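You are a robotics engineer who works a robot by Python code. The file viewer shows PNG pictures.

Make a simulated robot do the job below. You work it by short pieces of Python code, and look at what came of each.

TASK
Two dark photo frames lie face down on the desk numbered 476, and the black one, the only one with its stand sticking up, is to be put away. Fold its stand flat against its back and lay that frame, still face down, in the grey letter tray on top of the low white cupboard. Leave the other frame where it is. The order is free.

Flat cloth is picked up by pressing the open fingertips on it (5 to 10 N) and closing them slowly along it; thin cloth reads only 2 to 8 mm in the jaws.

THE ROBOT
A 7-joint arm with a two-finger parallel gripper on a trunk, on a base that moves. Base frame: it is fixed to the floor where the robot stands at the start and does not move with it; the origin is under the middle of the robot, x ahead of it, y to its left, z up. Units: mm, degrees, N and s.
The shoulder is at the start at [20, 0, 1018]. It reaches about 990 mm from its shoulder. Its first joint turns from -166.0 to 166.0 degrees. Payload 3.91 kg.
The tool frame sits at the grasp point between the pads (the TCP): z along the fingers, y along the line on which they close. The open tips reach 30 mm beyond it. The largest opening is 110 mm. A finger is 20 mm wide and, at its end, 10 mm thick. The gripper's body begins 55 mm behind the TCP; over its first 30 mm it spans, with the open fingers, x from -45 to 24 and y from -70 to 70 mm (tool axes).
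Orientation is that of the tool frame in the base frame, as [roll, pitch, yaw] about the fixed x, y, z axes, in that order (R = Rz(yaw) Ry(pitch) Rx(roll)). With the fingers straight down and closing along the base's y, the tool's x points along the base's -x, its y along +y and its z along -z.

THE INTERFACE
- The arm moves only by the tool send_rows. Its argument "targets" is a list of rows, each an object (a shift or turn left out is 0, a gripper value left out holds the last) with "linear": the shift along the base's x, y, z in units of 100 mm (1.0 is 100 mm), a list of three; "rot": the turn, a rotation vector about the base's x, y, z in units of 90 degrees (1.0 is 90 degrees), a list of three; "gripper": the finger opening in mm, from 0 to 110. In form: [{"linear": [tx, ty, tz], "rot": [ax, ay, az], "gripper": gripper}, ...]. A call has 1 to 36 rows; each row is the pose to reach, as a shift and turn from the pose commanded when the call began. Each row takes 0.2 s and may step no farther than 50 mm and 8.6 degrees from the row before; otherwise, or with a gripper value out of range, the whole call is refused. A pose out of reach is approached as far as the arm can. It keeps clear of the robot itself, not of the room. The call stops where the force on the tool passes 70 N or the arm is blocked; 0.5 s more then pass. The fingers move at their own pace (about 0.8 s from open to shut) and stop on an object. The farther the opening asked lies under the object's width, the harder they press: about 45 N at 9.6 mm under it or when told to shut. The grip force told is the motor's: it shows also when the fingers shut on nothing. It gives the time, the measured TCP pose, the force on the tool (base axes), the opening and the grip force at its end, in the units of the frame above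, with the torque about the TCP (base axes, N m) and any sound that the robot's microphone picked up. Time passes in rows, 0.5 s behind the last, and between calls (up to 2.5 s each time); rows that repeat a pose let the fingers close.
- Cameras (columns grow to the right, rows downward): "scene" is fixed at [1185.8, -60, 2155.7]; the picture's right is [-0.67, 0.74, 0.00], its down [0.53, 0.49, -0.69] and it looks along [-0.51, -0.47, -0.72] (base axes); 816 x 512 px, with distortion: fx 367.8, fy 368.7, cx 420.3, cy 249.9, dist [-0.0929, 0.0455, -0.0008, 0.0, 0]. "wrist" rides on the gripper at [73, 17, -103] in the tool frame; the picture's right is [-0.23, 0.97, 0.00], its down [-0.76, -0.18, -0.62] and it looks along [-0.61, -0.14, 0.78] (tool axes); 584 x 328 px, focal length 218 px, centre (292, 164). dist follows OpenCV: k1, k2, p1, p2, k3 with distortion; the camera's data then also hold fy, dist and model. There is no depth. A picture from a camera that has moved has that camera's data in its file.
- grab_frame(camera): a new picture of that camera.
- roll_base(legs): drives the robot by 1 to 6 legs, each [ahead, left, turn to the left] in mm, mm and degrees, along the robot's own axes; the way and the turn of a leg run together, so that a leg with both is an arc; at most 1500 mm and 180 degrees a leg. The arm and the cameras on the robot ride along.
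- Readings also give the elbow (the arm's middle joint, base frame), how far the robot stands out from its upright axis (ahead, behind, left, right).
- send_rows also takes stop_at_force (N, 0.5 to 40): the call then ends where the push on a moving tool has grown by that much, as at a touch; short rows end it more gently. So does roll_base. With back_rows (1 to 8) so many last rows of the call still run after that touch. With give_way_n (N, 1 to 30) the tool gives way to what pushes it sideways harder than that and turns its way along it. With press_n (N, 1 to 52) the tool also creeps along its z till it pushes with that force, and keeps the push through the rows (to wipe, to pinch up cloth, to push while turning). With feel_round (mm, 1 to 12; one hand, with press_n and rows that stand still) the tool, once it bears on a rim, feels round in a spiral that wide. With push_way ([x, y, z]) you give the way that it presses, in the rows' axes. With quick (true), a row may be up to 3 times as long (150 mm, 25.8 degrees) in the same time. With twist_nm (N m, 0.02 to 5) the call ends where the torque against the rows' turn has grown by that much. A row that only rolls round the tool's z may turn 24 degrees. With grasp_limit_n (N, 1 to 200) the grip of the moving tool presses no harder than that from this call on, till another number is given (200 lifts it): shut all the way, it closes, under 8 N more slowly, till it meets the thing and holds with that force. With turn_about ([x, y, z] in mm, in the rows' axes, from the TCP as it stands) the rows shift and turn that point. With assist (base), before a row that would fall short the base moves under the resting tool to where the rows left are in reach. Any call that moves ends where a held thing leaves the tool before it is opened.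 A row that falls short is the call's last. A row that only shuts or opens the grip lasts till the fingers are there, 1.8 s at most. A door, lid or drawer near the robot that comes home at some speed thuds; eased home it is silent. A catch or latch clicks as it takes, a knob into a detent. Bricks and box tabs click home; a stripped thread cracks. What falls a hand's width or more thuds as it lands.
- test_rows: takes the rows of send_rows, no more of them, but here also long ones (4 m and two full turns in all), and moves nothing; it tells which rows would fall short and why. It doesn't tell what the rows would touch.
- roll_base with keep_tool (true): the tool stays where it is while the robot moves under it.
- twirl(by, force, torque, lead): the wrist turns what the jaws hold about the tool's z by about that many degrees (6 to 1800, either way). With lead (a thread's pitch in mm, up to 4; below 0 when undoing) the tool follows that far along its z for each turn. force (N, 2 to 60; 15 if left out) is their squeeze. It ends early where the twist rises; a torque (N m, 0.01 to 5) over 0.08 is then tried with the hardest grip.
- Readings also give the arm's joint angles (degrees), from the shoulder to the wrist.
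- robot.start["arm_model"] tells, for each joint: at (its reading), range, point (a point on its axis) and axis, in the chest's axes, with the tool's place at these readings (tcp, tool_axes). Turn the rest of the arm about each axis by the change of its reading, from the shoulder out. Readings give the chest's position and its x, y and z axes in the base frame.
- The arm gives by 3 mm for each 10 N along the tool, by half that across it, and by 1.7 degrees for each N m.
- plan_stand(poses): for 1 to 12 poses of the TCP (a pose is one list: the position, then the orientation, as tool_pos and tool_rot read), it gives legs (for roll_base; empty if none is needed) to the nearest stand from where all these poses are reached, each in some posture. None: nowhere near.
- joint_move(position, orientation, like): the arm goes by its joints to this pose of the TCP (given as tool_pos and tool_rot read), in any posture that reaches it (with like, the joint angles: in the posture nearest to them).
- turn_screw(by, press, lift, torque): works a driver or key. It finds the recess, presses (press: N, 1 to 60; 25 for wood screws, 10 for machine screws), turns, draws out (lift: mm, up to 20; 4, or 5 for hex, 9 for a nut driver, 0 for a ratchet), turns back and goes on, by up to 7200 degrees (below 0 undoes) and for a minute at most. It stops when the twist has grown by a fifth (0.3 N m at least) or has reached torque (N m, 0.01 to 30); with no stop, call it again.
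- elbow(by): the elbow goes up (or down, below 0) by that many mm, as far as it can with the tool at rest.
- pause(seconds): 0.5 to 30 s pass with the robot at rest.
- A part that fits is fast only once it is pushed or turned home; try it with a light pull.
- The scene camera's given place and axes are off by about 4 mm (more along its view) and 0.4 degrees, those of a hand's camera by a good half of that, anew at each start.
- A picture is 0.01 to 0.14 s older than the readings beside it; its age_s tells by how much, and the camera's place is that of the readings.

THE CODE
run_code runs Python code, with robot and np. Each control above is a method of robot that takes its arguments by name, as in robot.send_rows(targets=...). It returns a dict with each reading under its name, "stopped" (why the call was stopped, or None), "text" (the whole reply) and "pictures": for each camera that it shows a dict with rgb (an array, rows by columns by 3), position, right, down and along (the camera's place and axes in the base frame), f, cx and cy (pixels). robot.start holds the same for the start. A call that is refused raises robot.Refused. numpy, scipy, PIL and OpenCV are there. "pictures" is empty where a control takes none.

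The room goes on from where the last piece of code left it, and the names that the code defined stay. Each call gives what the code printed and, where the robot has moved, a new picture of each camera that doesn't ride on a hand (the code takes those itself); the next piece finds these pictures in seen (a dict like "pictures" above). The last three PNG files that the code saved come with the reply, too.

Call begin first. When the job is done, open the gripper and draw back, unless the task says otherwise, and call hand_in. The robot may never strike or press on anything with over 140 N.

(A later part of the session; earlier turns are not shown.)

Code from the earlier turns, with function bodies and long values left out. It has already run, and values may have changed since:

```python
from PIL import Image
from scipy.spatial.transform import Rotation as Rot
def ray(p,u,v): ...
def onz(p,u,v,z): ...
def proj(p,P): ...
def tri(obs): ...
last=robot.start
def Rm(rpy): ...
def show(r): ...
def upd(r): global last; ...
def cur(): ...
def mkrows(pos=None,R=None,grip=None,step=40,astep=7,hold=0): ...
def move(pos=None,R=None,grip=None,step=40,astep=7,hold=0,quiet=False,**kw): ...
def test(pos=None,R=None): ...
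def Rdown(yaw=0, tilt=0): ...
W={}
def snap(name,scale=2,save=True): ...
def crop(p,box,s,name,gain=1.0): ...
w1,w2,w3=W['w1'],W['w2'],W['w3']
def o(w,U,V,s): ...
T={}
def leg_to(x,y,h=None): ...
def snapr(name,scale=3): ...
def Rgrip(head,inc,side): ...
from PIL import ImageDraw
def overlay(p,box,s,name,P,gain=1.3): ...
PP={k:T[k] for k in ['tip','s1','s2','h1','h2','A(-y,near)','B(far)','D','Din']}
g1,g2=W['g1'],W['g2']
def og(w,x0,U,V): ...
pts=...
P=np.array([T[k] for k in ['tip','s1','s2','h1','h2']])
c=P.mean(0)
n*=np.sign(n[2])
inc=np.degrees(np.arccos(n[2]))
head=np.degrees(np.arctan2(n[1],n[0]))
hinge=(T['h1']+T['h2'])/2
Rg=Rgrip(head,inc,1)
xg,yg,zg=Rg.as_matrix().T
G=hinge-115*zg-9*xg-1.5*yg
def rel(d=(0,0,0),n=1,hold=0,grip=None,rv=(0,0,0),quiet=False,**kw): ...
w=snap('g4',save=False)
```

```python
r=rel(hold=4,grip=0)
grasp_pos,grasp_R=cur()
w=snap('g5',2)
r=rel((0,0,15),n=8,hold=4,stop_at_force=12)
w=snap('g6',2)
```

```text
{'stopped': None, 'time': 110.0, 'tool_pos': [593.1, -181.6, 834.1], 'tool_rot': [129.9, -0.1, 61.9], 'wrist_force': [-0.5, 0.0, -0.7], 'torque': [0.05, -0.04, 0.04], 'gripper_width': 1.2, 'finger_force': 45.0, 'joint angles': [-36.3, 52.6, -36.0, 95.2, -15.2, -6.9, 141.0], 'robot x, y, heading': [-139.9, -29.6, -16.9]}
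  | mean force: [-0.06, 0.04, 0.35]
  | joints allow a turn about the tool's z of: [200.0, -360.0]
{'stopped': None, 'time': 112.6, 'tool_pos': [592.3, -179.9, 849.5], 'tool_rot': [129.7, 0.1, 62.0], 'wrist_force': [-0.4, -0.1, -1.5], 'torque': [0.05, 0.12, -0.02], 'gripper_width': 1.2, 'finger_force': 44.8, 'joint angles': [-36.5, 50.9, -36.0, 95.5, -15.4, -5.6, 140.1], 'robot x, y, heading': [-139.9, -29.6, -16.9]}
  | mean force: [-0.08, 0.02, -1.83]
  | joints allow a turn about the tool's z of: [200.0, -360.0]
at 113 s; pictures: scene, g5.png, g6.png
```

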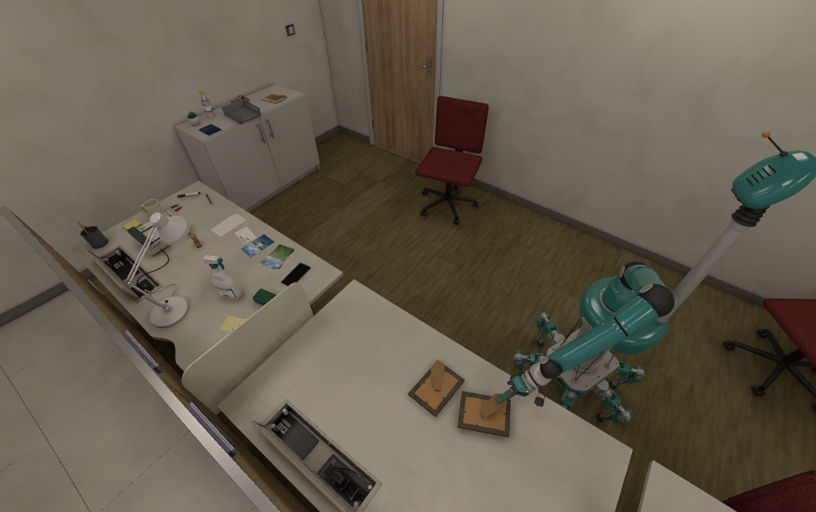

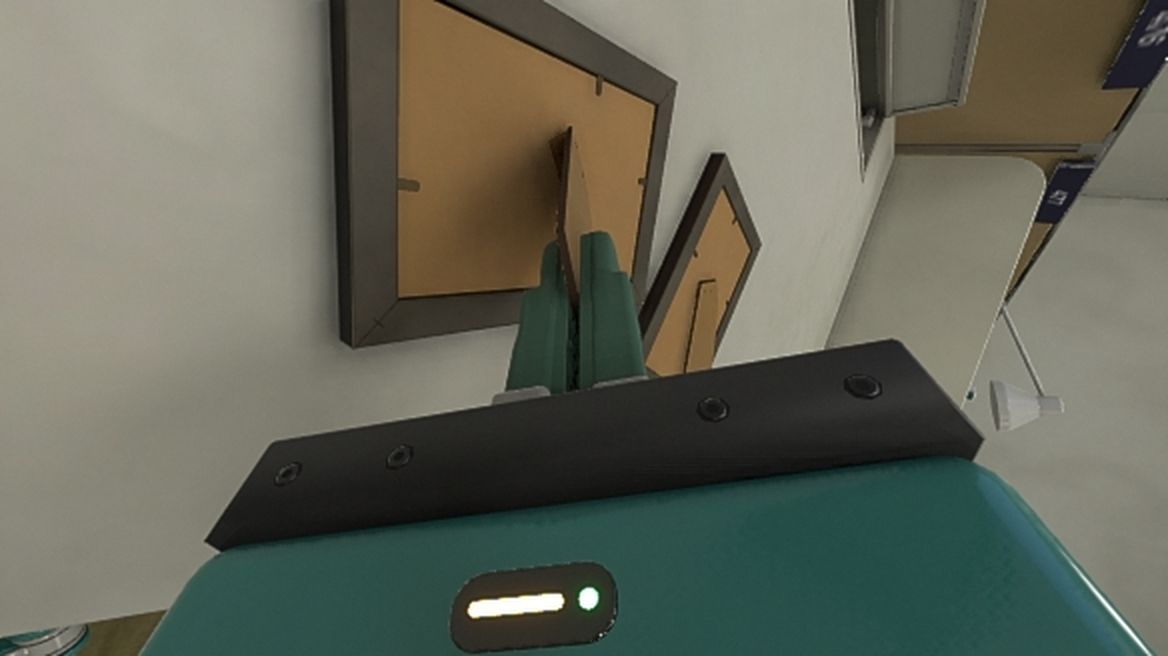

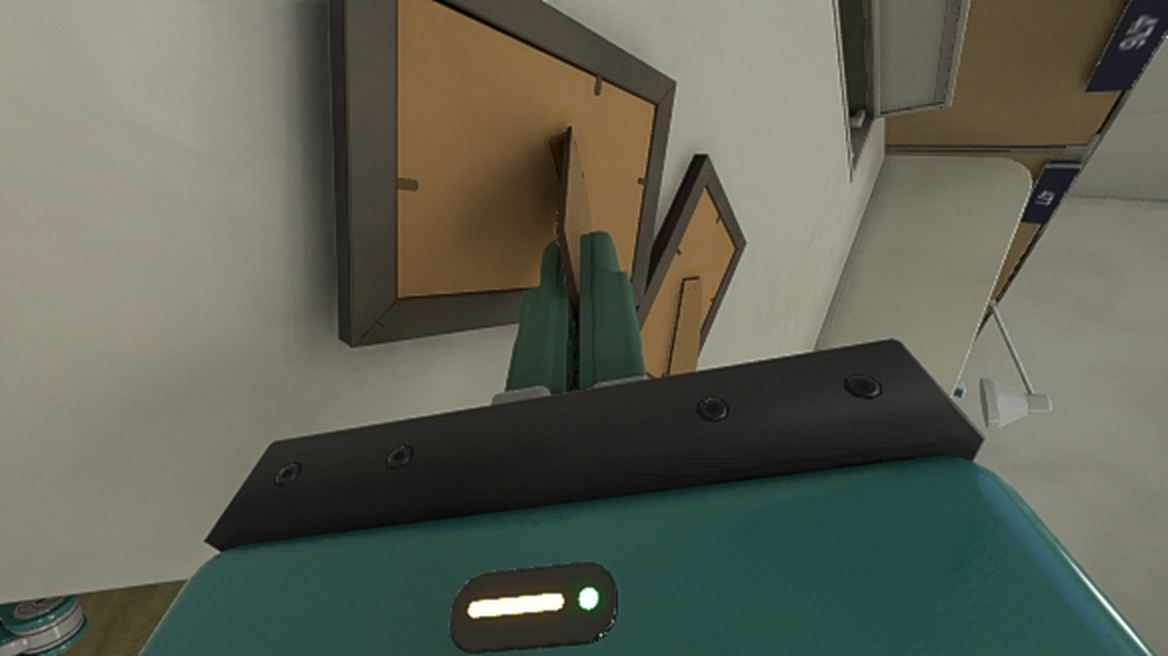

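```python
r=move([560,-170,1020],step=15,hold=2)
r=upd(robot.roll_base(legs=[[0,0,-68]]));show(r);print(r['stands out'])
w=snap('g7',2)
```

```text
{'stopped': None, 'time': 115.6, 'tool_pos': [559.8, -169.3, 1019.0], 'tool_rot': [129.9, 0.1, 61.9], 'wrist_force': [0.2, 0.2, -1.6], 'torque': [0.02, 0.08, -0.02], 'gripper_width': 1.2, 'finger_force': 45.1, 'joint angles': [-35.8, 28.3, -31.9, 99.7, -24.9, 9.7, 137.1], 'robot x, y, heading': [-139.9, -29.6, -16.9]}
  | mean force: [-0.52, 0.12, -1.66]
  | joints allow a turn about the tool's z of: [110.0, -350.0]
{'stopped': None, 'time': 124.1, 'tool_pos': [-17.0, -734.5, 1018.4], 'tool_rot': [129.8, 0.1, -6.6], 'wrist_force': [-0.3, 1.3, -1.5], 'torque': [0.1, 0.0, 0.0], 'gripper_width': 1.2, 'finger_force': 44.7, 'joint angles': [-36.0, 28.4, -32.2, 99.7, -24.8, 9.5, 137.3], 'robot x, y, heading': [-141.5, -26.9, -85.5]}
[744.0, 331.0, 372.0, 373.0]
at 124 s; pictures: scene, g7.png
```

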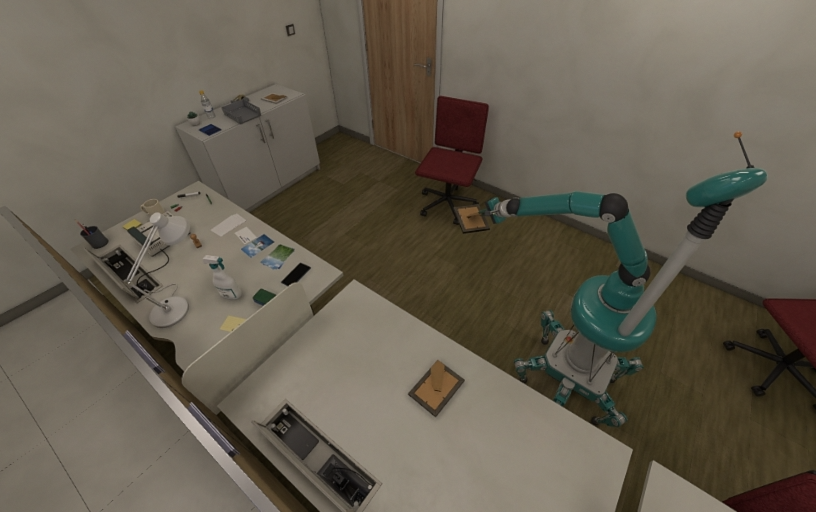

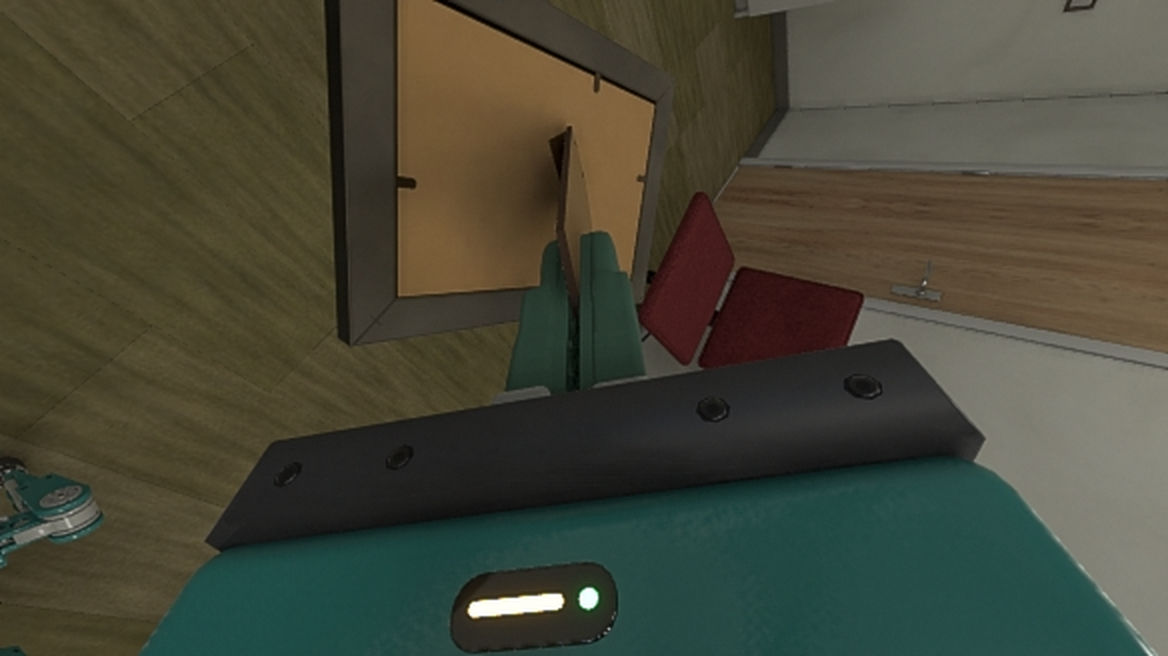

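```python
r=upd(robot.roll_base(legs=[leg_to(-60,-1000)]));show(r)
w=snap('g8',2)
```

```text
{'stopped': None, 'time': 143.7, 'tool_pos': [85.7, -1720.5, 1019.5], 'tool_rot': [129.8, 0.0, -5.7], 'wrist_force': [-1.0, -1.2, -1.7], 'torque': [0.1, 0.03, 0.0], 'gripper_width': 1.2, 'finger_force': 44.7, 'joint angles': [-36.2, 28.4, -32.4, 99.8, -24.8, 9.4, 137.3], 'robot x, y, heading': [-52.1, -1021.2, -84.6]}
at 144 s; pictures: scene, g8.png
```

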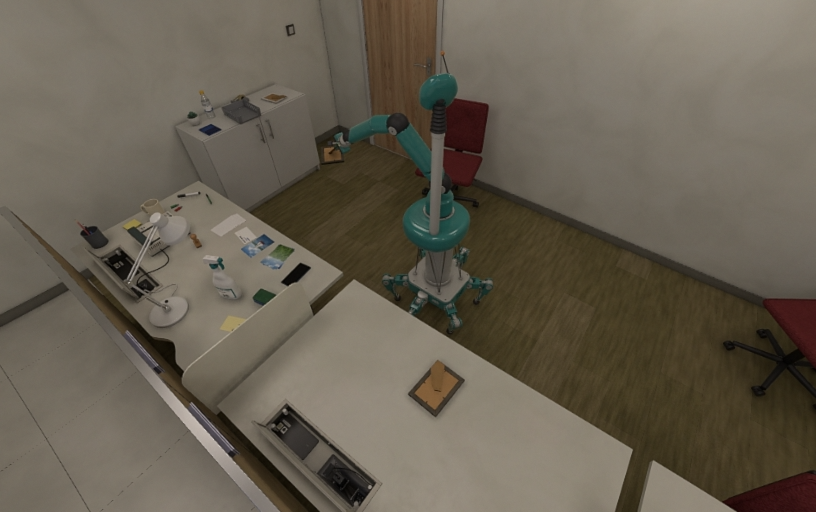

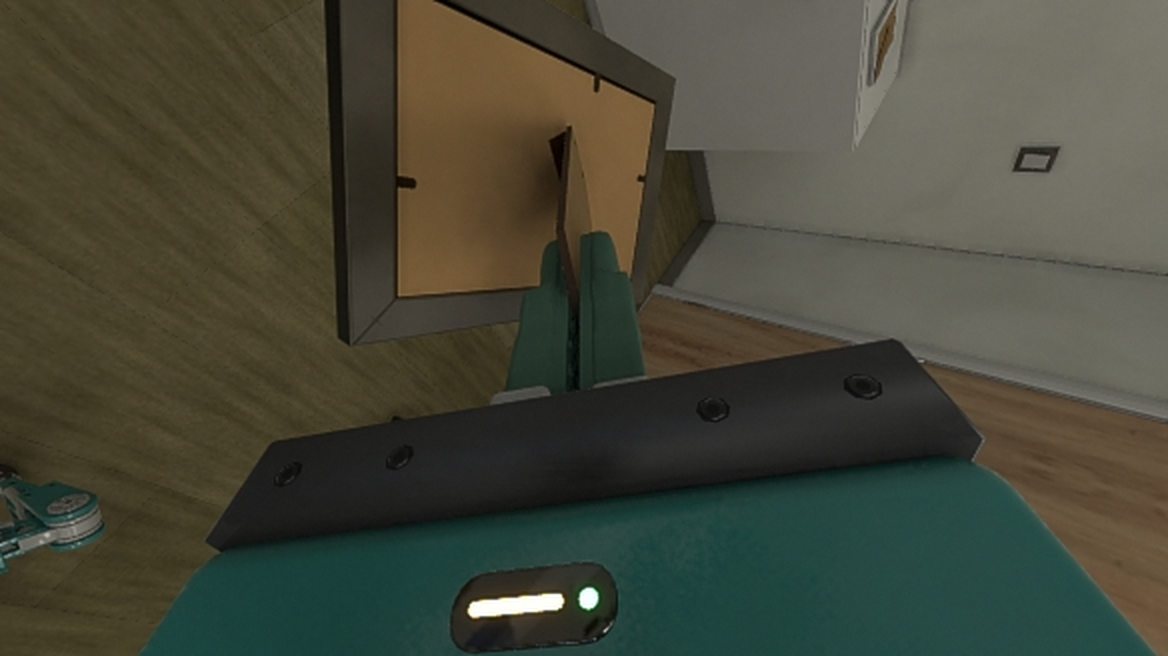

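```python
r=upd(robot.roll_base(legs=[leg_to(-140,-2130)]));show(r)
H=last['robot x, y, heading'][2]
r=upd(robot.roll_base(legs=[leg_to(-170,-2290),[0,0,-77-H]]));show(r)
w=snap('g9',2)
```

```text
{'stopped': None, 'time': 164.5, 'tool_pos': [-31.3, -2804.8, 1017.9], 'tool_rot': [129.8, 0.1, -6.6], 'wrist_force': [-0.7, 0.5, -1.8], 'torque': [0.1, 0.0, -0.01], 'gripper_width': 1.2, 'finger_force': 44.5, 'joint angles': [-36.2, 28.4, -32.4, 99.8, -24.7, 9.4, 137.3], 'robot x, y, heading': [-157.4, -2099.1, -85.5]}
{'stopped': None, 'time': 169.5, 'tool_pos': [60.7, -2970.9, 1017.9], 'tool_rot': [129.7, 0.0, 1.9], 'wrist_force': [0.4, -1.4, -2.2], 'torque': [0.11, 0.05, -0.02], 'gripper_width': 1.2, 'finger_force': 45.4, 'joint angles': [-36.3, 28.4, -32.5, 99.9, -24.7, 9.4, 137.2], 'robot x, y, heading': [-167.8, -2290.9, -77.0]}
at 170 s; pictures: scene, g9.png
```

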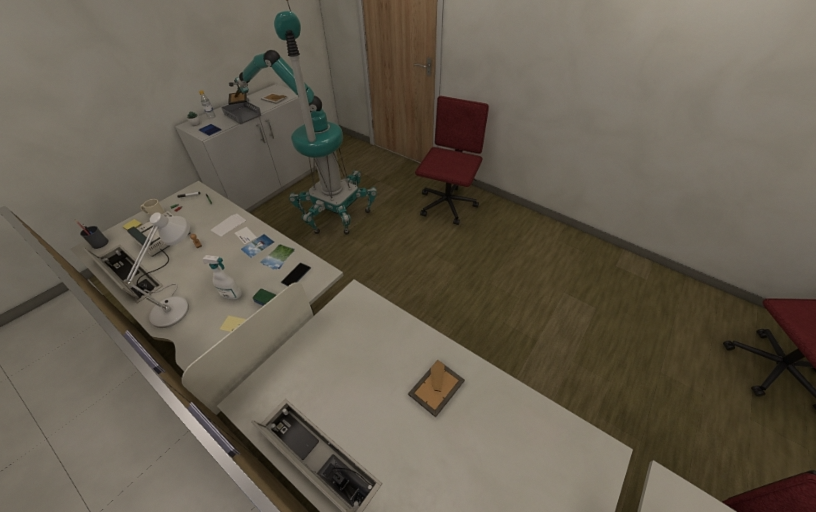

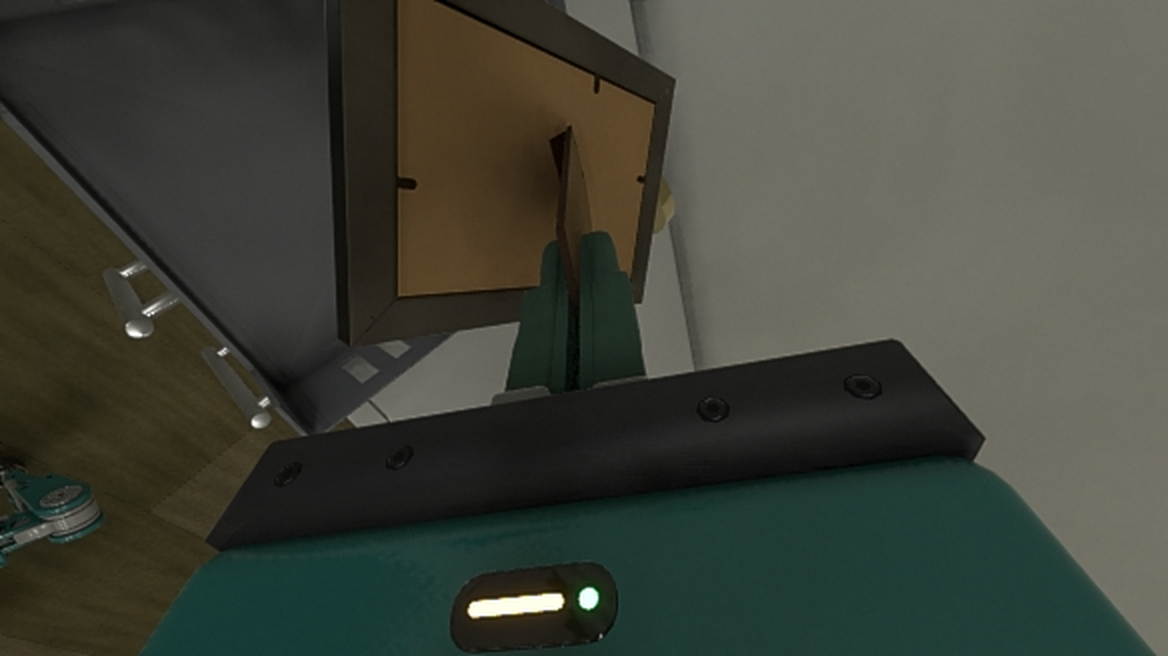

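```python
FC=np.array([T['A'],T['B'],T['C(+y)']+[-1.5,-1,1.5],T['A']+T['C(+y)']+[-1.5,-1,1.5]-T['B']])
FC[:,2]=759
fc=FC.mean(0);u=(FC[2]-FC[1]+FC[3]-FC[0]);ua=np.degrees(np.arctan2(u[1],u[0]));print(fc,ua)
FCt=grasp_R.inv().apply(FC-grasp_pos)
dR=Rot.from_euler('z',91.8-ua,degrees=True);Rp=dR*grasp_R
trayc=np.array([82,-3031,802+14.])
Pp=trayc+dR.apply(grasp_pos-fc);print('place',Pp,Rp.as_euler('xyz',degrees=True))
print(Pp+Rp.apply(FCt))
print(Pp+Rp.apply([[x,-70,z] for x in(-45,24) for z in (-55,-85)]))
test(Pp+[0,0,110],Rp);test(Pp,Rp)
r=move(Pp+[0,0,100],Rp,step=10,astep=2.5,hold=2)
w=snap('p1',save=False)
TP=dict(FR=[-22.3,-2904,857],FL=[175.5,-2896,858],BR=[-16.8,-3166.6,857],BL=[185.3,-3162.8,857],fBR=T['floorBR'],fBL=T['floorBL'],pR=T['postR_top_in'],pRb=T['postR_bot_in'],hd=T['handle'])
p,R=cur()
for i,X in enumerate(p+R.apply(FCt)): TP['ABCD'[i]]=X
overlay(w,(0,0,584,328),3,'a',TP,1.6)
```

```text
[ 657.7 -211.2  759. ] 121.19935655627066
place [   40.3 -2973.5   891.1] [129.9  -0.1  32.5]
[[   17.4 -3125.8   816. ]
 [  152.4 -3120.4   816. ]
 [  146.6 -2936.2   816. ]
 [   11.6 -2941.6   816. ]]
[[  -44.5 -2924.2   872.6]
 [  -56.9 -2904.8   891.8]
 [   13.7 -2887.1   872.7]
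 [    1.3 -2867.7   892. ]]
every row is in reach
every row is in reach
{'stopped': None, 'time': 173.2, 'tool_pos': [39.7, -2973.5, 991.0], 'tool_rot': [130.1, 0.0, 32.5], 'wrist_force': [0.2, 0.8, -2.7], 'torque': [0.07, 0.04, 0.01], 'gripper_width': 1.2, 'finger_force': 45.2, 'joint angles': [33.9, 33.1, 43.2, 102.1, -33.0, 5.8, 96.6], 'robot x, y, heading': [-167.9, -2290.9, -77.0]}
  | mean force: [0.22, 0.16, -1.61]
  | joints allow a turn about the tool's z of: [170.0, -300.0]
at 173 s; pictures: scene, a.png
```

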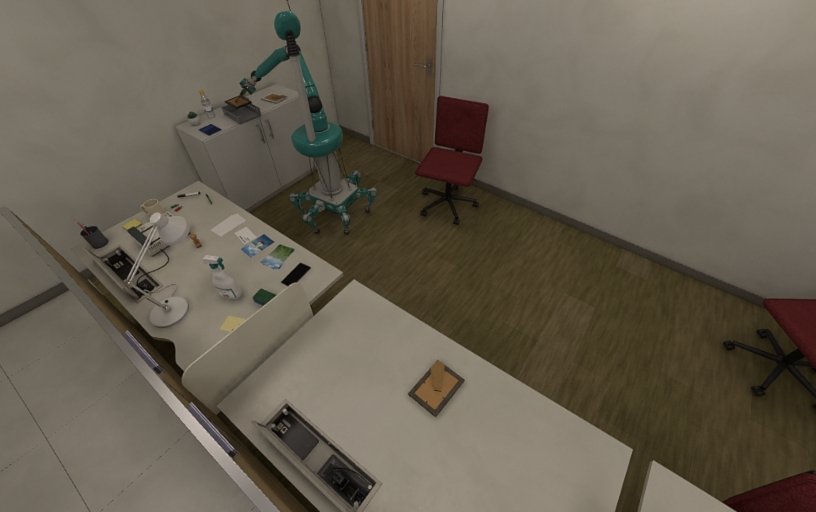

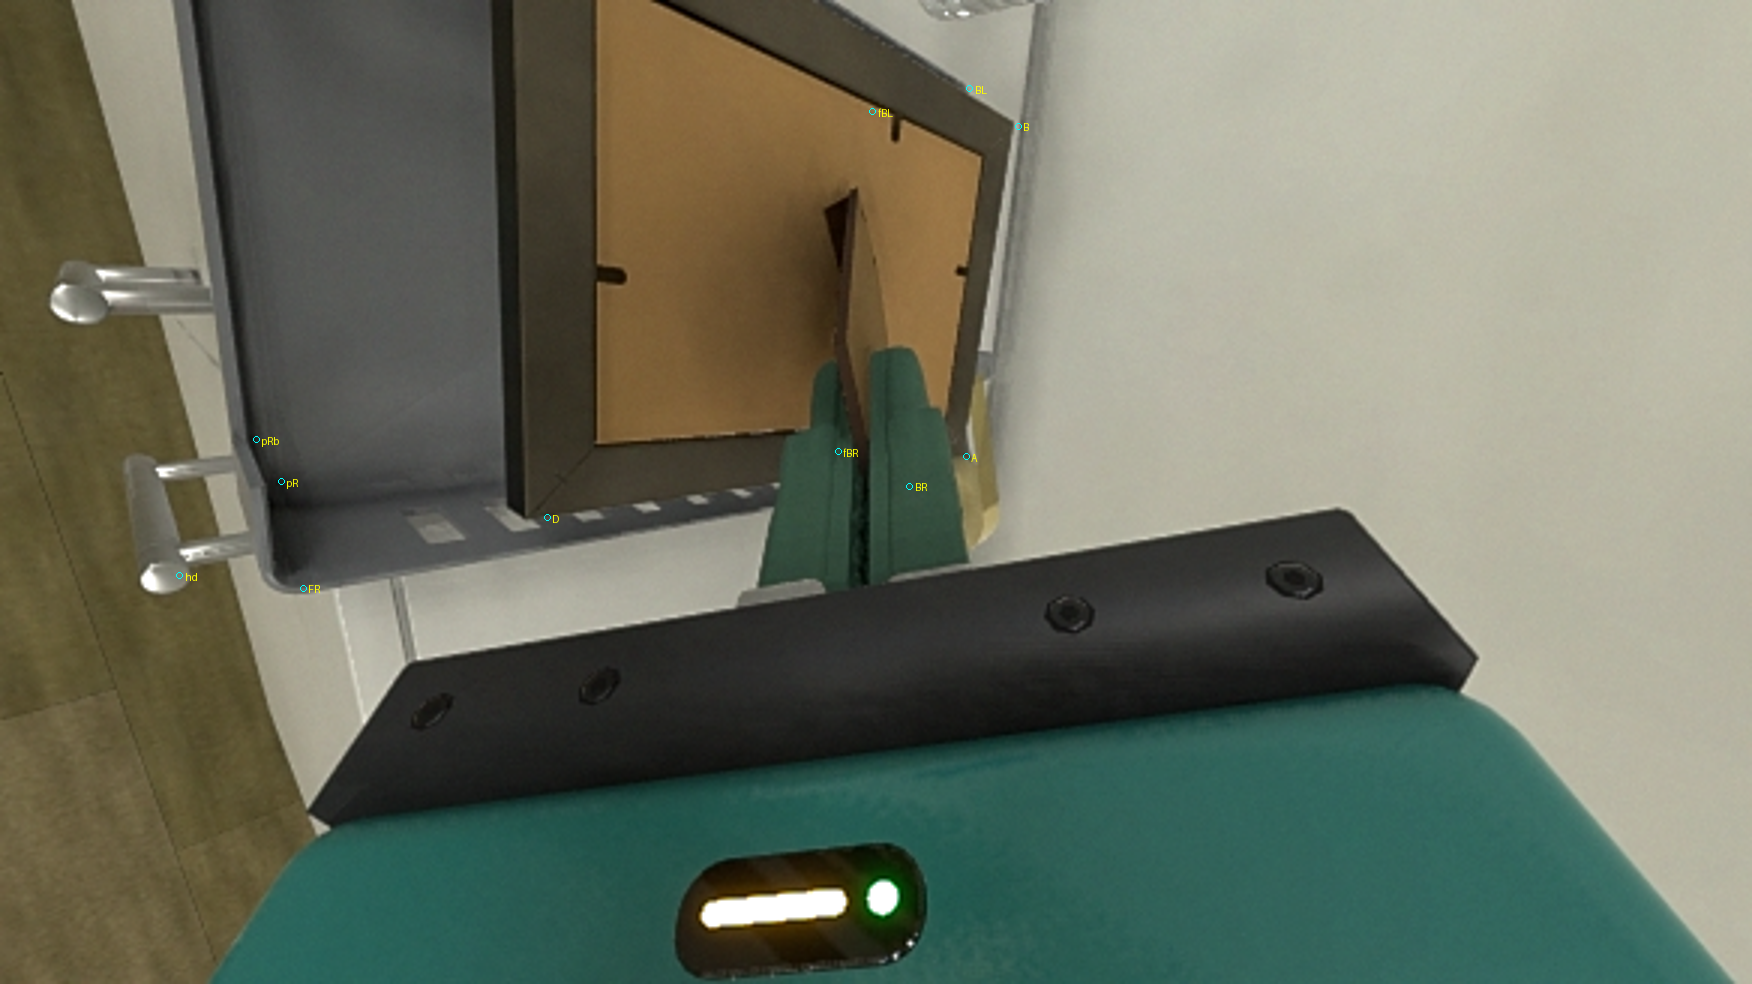

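```python
r=rel((0,0,-70),n=14,hold=2,stop_at_force=3)
w=snap('p2',save=False)
p,R=cur()
for i,X in enumerate(p+R.apply(FCt)): TP['ABCD'[i]]=X
overlay(w,(0,0,584,328),3,'a',TP,1.6)
```

```text
{'stopped': None, 'time': 176.6, 'tool_pos': [39.1, -2972.3, 920.7], 'tool_rot': [130.1, 0.0, 32.4], 'wrist_force': [-0.9, -0.5, -0.9], 'torque': [0.1, 0.04, -0.01], 'gripper_width': 1.2, 'finger_force': 45.0, 'joint angles': [25.0, 36.6, 31.3, 104.0, -31.7, -3.4, 96.1], 'robot x, y, heading': [-167.8, -2290.9, -77.0]}
  | mean force: [-0.27, 0.2, -1.79]
  | joints allow a turn about the tool's z of: [240.0, -360.0]
at 177 s; pictures: scene, a.png
```

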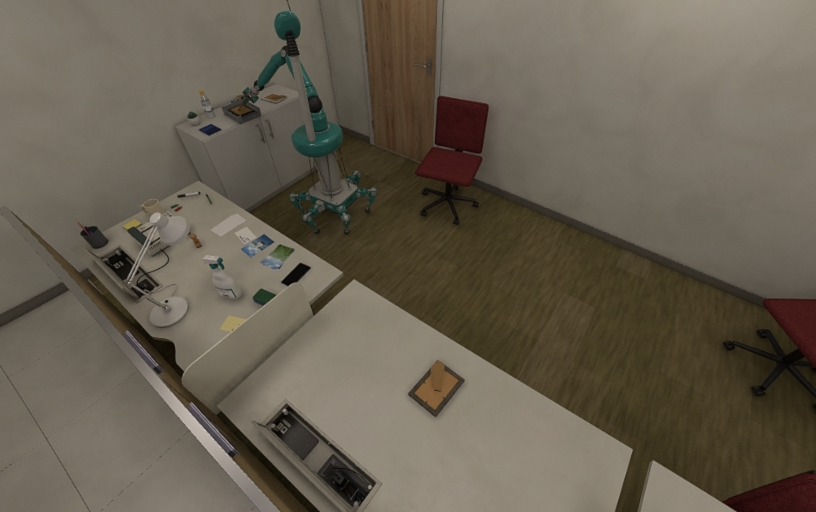

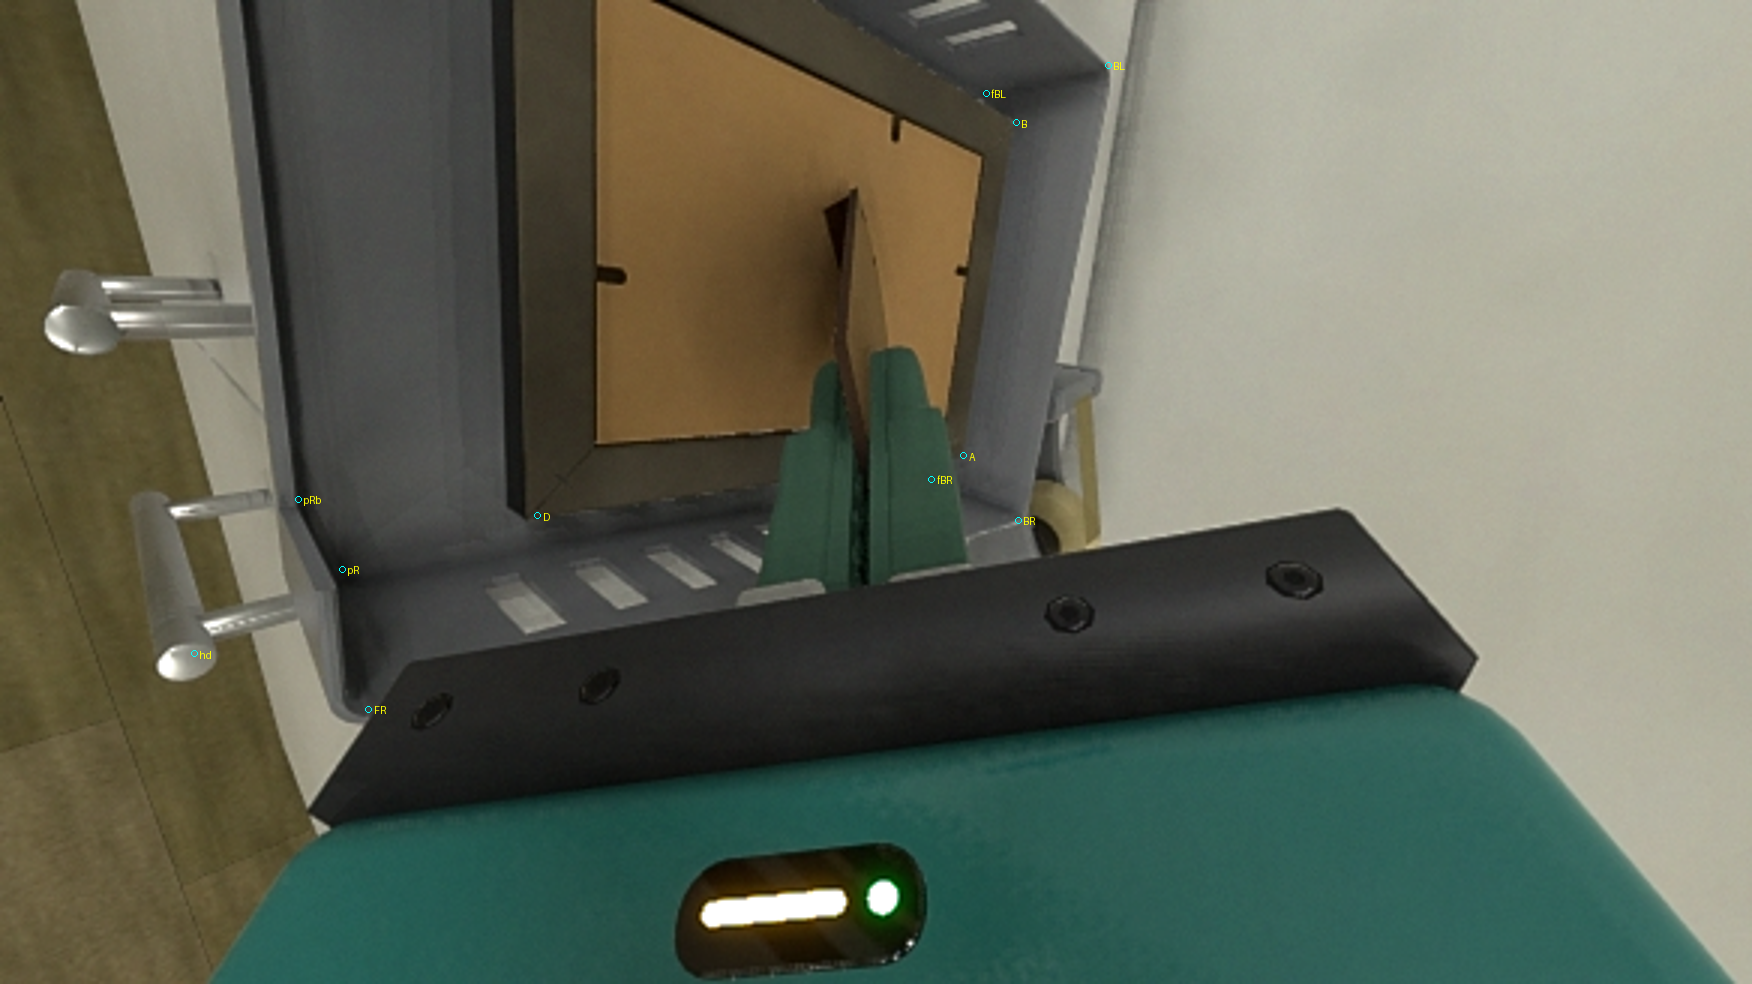

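```python
r=rel((0,0,-42),n=34,stop_at_force=2.5)
r=upd(robot.pause(seconds=1));show(r)
w=snap('p3',save=False)
p,R=cur()
for i,X in enumerate(p+R.apply(FCt)): TP['ABCD'[i]]=X
overlay(w,(0,0,584,328),3,'a',TP,1.6)
```

```text
{'stopped': "stopped in row 28: the force on the tool changed by as much as was asked; the commanded pose now lies on the row's line, as far along as the tool got", 'time': 182.9, 'tool_pos': [39.0, -2973.5, 888.5], 'tool_rot': [129.9, -0.1, 32.5], 'wrist_force': [-0.3, -0.2, 0.3], 'torque': [0.0, -0.06, 0.0], 'gripper_width': 1.2, 'finger_force': 44.8, 'joint angles': [21.7, 39.1, 27.0, 104.1, -30.1, -7.3, 94.7], 'robot x, y, heading': [-167.8, -2290.9, -77.0]}
  | joints allow a turn about the tool's z of: [240.0, -360.0]
{'stopped': None, 'time': 183.9, 'tool_pos': [39.0, -2973.5, 888.5], 'tool_rot': [129.9, -0.1, 32.5], 'wrist_force': [0.7, 0.1, -0.5], 'torque': [-0.01, -0.01, 0.02], 'gripper_width': 1.2, 'finger_force': 44.9, 'joint angles': [21.8, 39.1, 27.0, 104.1, -30.1, -7.3, 94.7], 'robot x, y, heading': [-167.8, -2290.9, -77.0]}
  | mean force: [0.06, 0.06, -0.13]
at 184 s; pictures: scene, a.png
```

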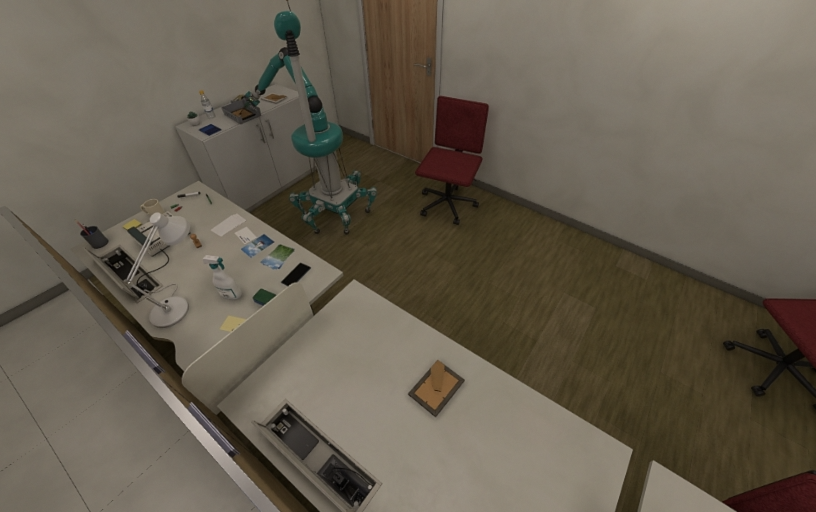

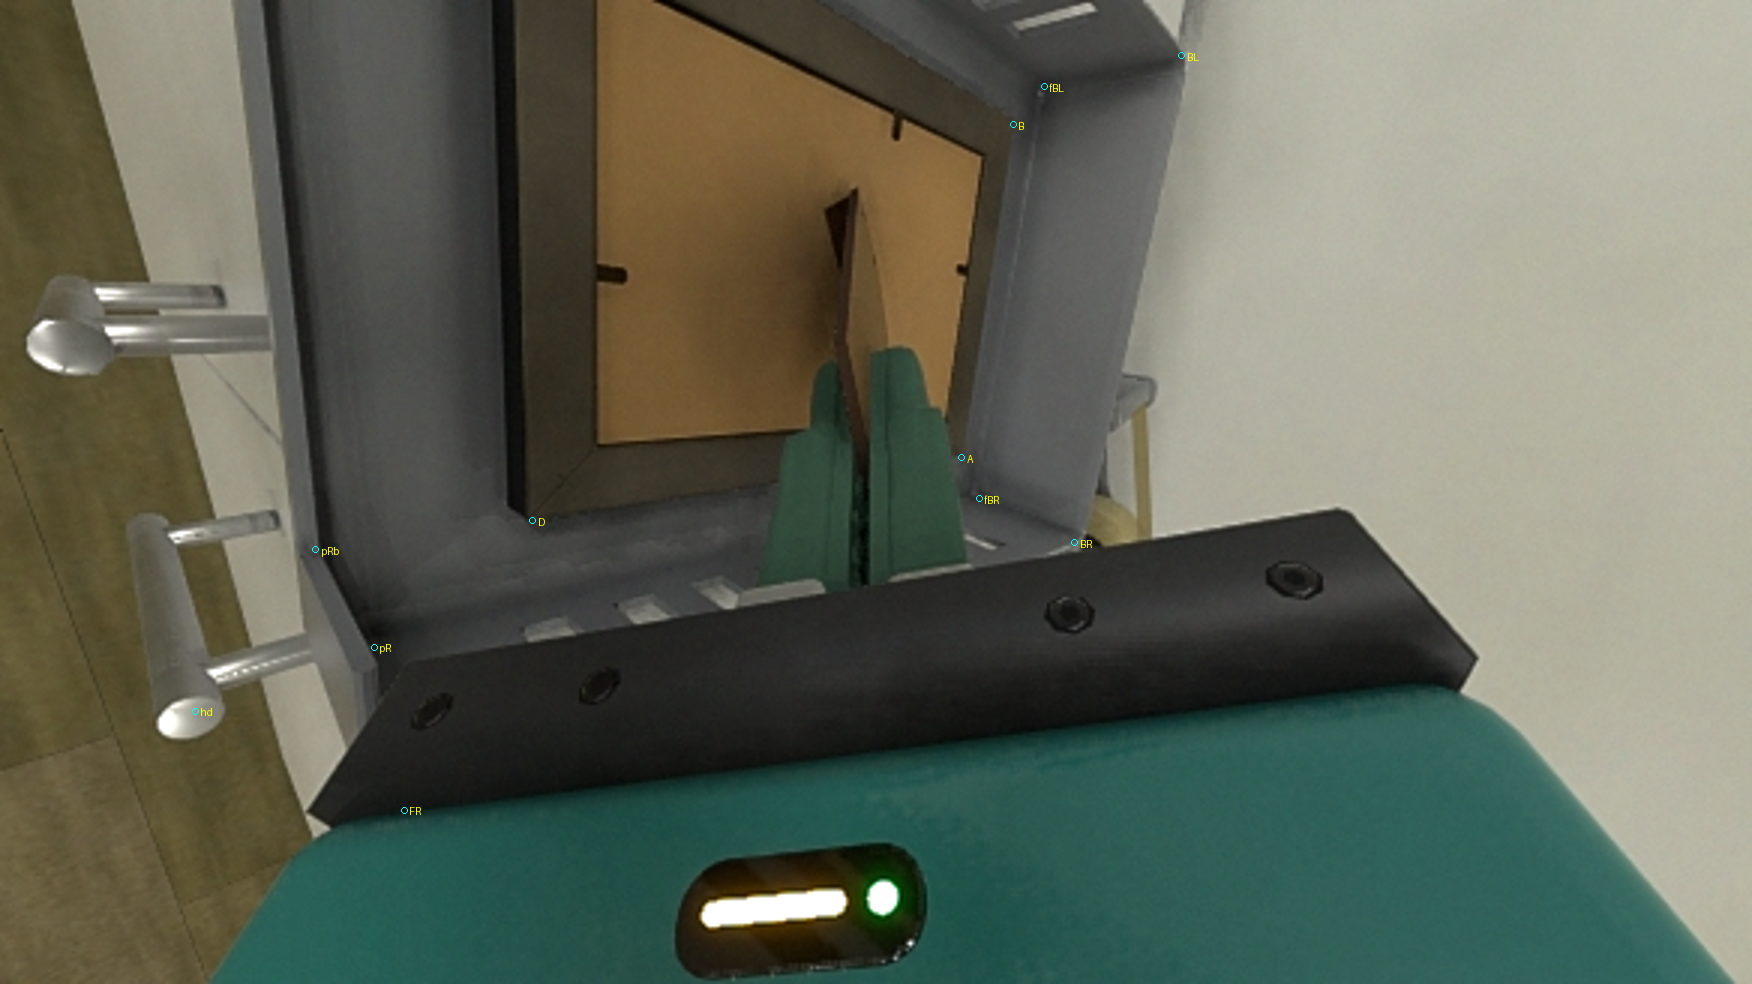

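```python
rel_pos,rel_R=cur()
def tr(X): return rel_pos+(rel_R*grasp_R.inv()).apply(np.array(X)-grasp_pos)
r=rel(hold=3,grip=22)
zz=rel_R.as_matrix()[:,2]
r=rel(-zz*75,n=15,hold=1,stop_at_force=4)
w=snap('p4',save=False)
TP2={k:tr(T[k]) for k in ['tip','s1','s2','h1','h2','A','B','Din']};print(TP2)
overlay(w,(0,0,584,328),3,'a',TP2,1.6)
```

```text
{'stopped': None, 'time': 185.0, 'tool_pos': [39.0, -2973.5, 888.5], 'tool_rot': [129.9, -0.1, 32.5], 'wrist_force': [0.5, -0.1, 0.4], 'torque': [0.0, 0.02, 0.02], 'gripper_width': 22.4, 'finger_force': 0.0, 'joint angles': [21.7, 39.1, 27.0, 104.1, -30.1, -7.3, 94.7], 'robot x, y, heading': [-167.8, -2290.9, -77.0]}
  | mean force: [0.24, 0.02, -0.19]
  | joints allow a turn about the tool's z of: [240.0, -360.0]
{'stopped': None, 'time': 188.5, 'tool_pos': [6.7, -2923.8, 937.7], 'tool_rot': [129.9, -0.1, 32.5], 'wrist_force': [-0.6, 0.0, -0.5], 'torque': [-0.02, 0.02, -0.01], 'gripper_width': 22.4, 'finger_force': 0.1, 'joint angles': [34.7, 30.0, 37.9, 114.3, -32.4, -5.8, 95.8], 'robot x, y, heading': [-167.8, -2290.9, -77.0]}
  | joints allow a turn about the tool's z of: [230.0, -360.0]
{'tip': array([   28.4, -2969.2,   897.2]), 's1': array([   24. , -3007. ,   872.6]), 's2': array([   62.2, -2965. ,   885.5]), 'h1': array([   80. , -3050. ,   818.2]), 'h2': array([  106.2, -3036.2,   815.3]), 'A': array([   16.1, -3125.8,   813.8]), 'B': array([  151.2, -3120.4,   814.4]), 'Din': array([   27.2, -2957. ,   812.5])}
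at 188 s; pictures: scene, a.png
```

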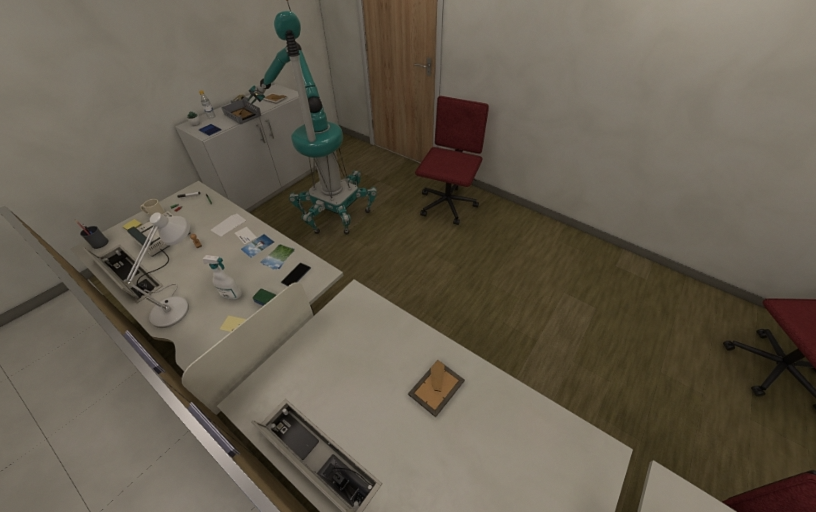

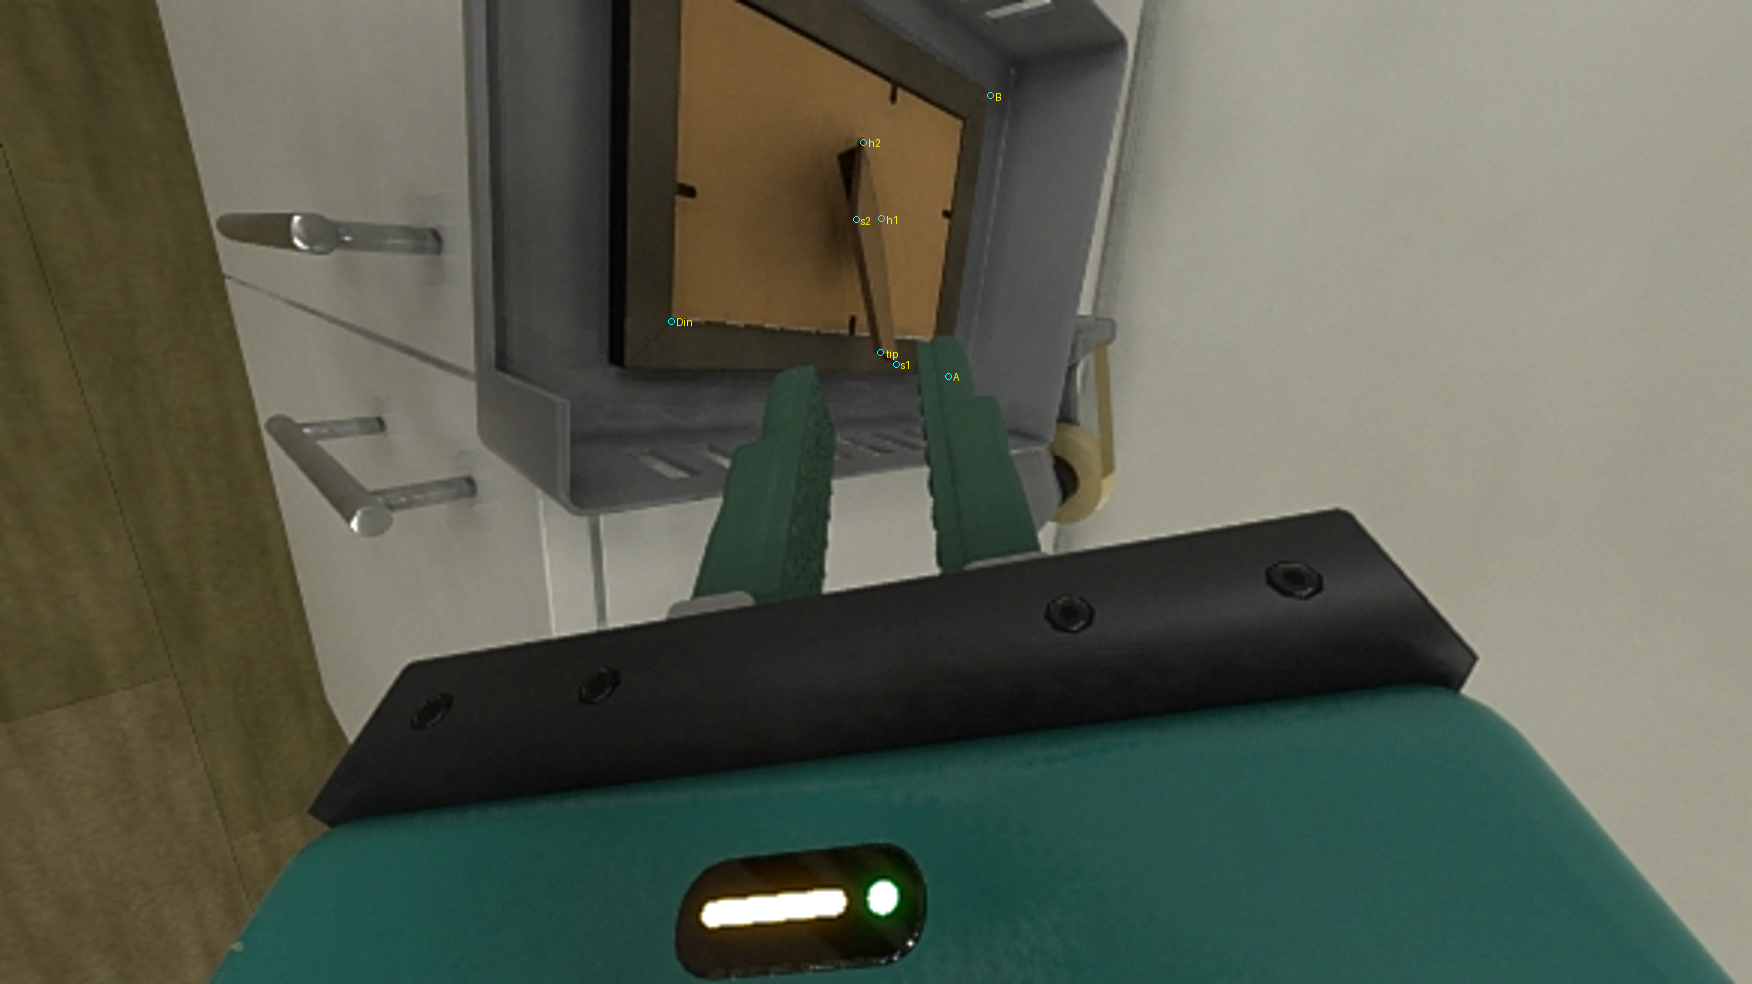

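```python
hg=(TP2['h1']+TP2['h2'])/2
hd=np.degrees(np.arctan2(zz[1],zz[0]));print(hd,hg)
av=-np.array([np.cos(np.radians(hd)),np.sin(np.radians(hd)),0]);Rf=Rgrip(hd,90,1);lv=Rf.as_matrix()[:,0]
def arc(th,rr=85): 
    t=np.radians(th);return hg+rr*(np.cos(t)*av+np.sin(t)*np.array([0,0,1.]))-7*av-9*lv+[0,0,30]
r=rel((0,0,70),n=4,grip=0)
r=move(arc(40)+[0,0,90],Rf,step=15,astep=4,hold=2)
r=move(arc(40)+[0,0,15],Rf,step=10,hold=2,stop_at_force=3)
w=snap('f1',save=False);overlay(w,(0,0,584,328),3,'a',TP2,1.6)
```

```text
-57.41638712354915 [   93.1 -3043.1   816.7]
{'stopped': None, 'time': 189.6, 'tool_pos': [7.9, -2923.4, 1008.2], 'tool_rot': [130.0, 0.0, 32.4], 'wrist_force': [-0.1, 0.2, 0.6], 'torque': [0.02, -0.01, 0.03], 'gripper_width': 0.0, 'finger_force': 30.6, 'joint angles': [47.8, 27.5, 54.3, 111.9, -32.3, 4.5, 95.2], 'robot x, y, heading': [-167.8, -2290.9, -77.0]}
  | joints allow a turn about the tool's z of: [170.0, -310.0]
{'stopped': None, 'time': 192.9, 'tool_pos': [56.0, -2999.4, 990.3], 'tool_rot': [179.7, 0.0, 32.5], 'wrist_force': [0.0, 1.2, -0.5], 'torque': [0.02, -0.03, 0.02], 'gripper_width': 0.0, 'finger_force': 30.2, 'joint angles': [12.7, 56.7, 43.3, 48.8, -35.2, 84.2, 88.9], 'robot x, y, heading': [-167.8, -2290.9, -77.0]}
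  | mean force: [-0.47, -0.01, 0.08]
  | joints allow a turn about the tool's z of: [90.0, -270.0]
{'stopped': None, 'time': 196.4, 'tool_pos': [54.0, -3000.9, 917.1], 'tool_rot': [179.9, -0.1, 32.5], 'wrist_force': [-0.2, -0.4, -0.1], 'torque': [-0.02, 0.0, 0.0], 'gripper_width': 0.0, 'finger_force': 30.5, 'joint angles': [14.2, 60.0, 42.7, 54.4, -37.0, 76.9, 90.7], 'robot x, y, heading': [-167.8, -2290.9, -77.0]}
  | mean force: [0.1, -0.03, 0.0]
  | joints allow a turn about the tool's z of: [90.0, -270.0]
at 196 s; pictures: scene, a.png
```

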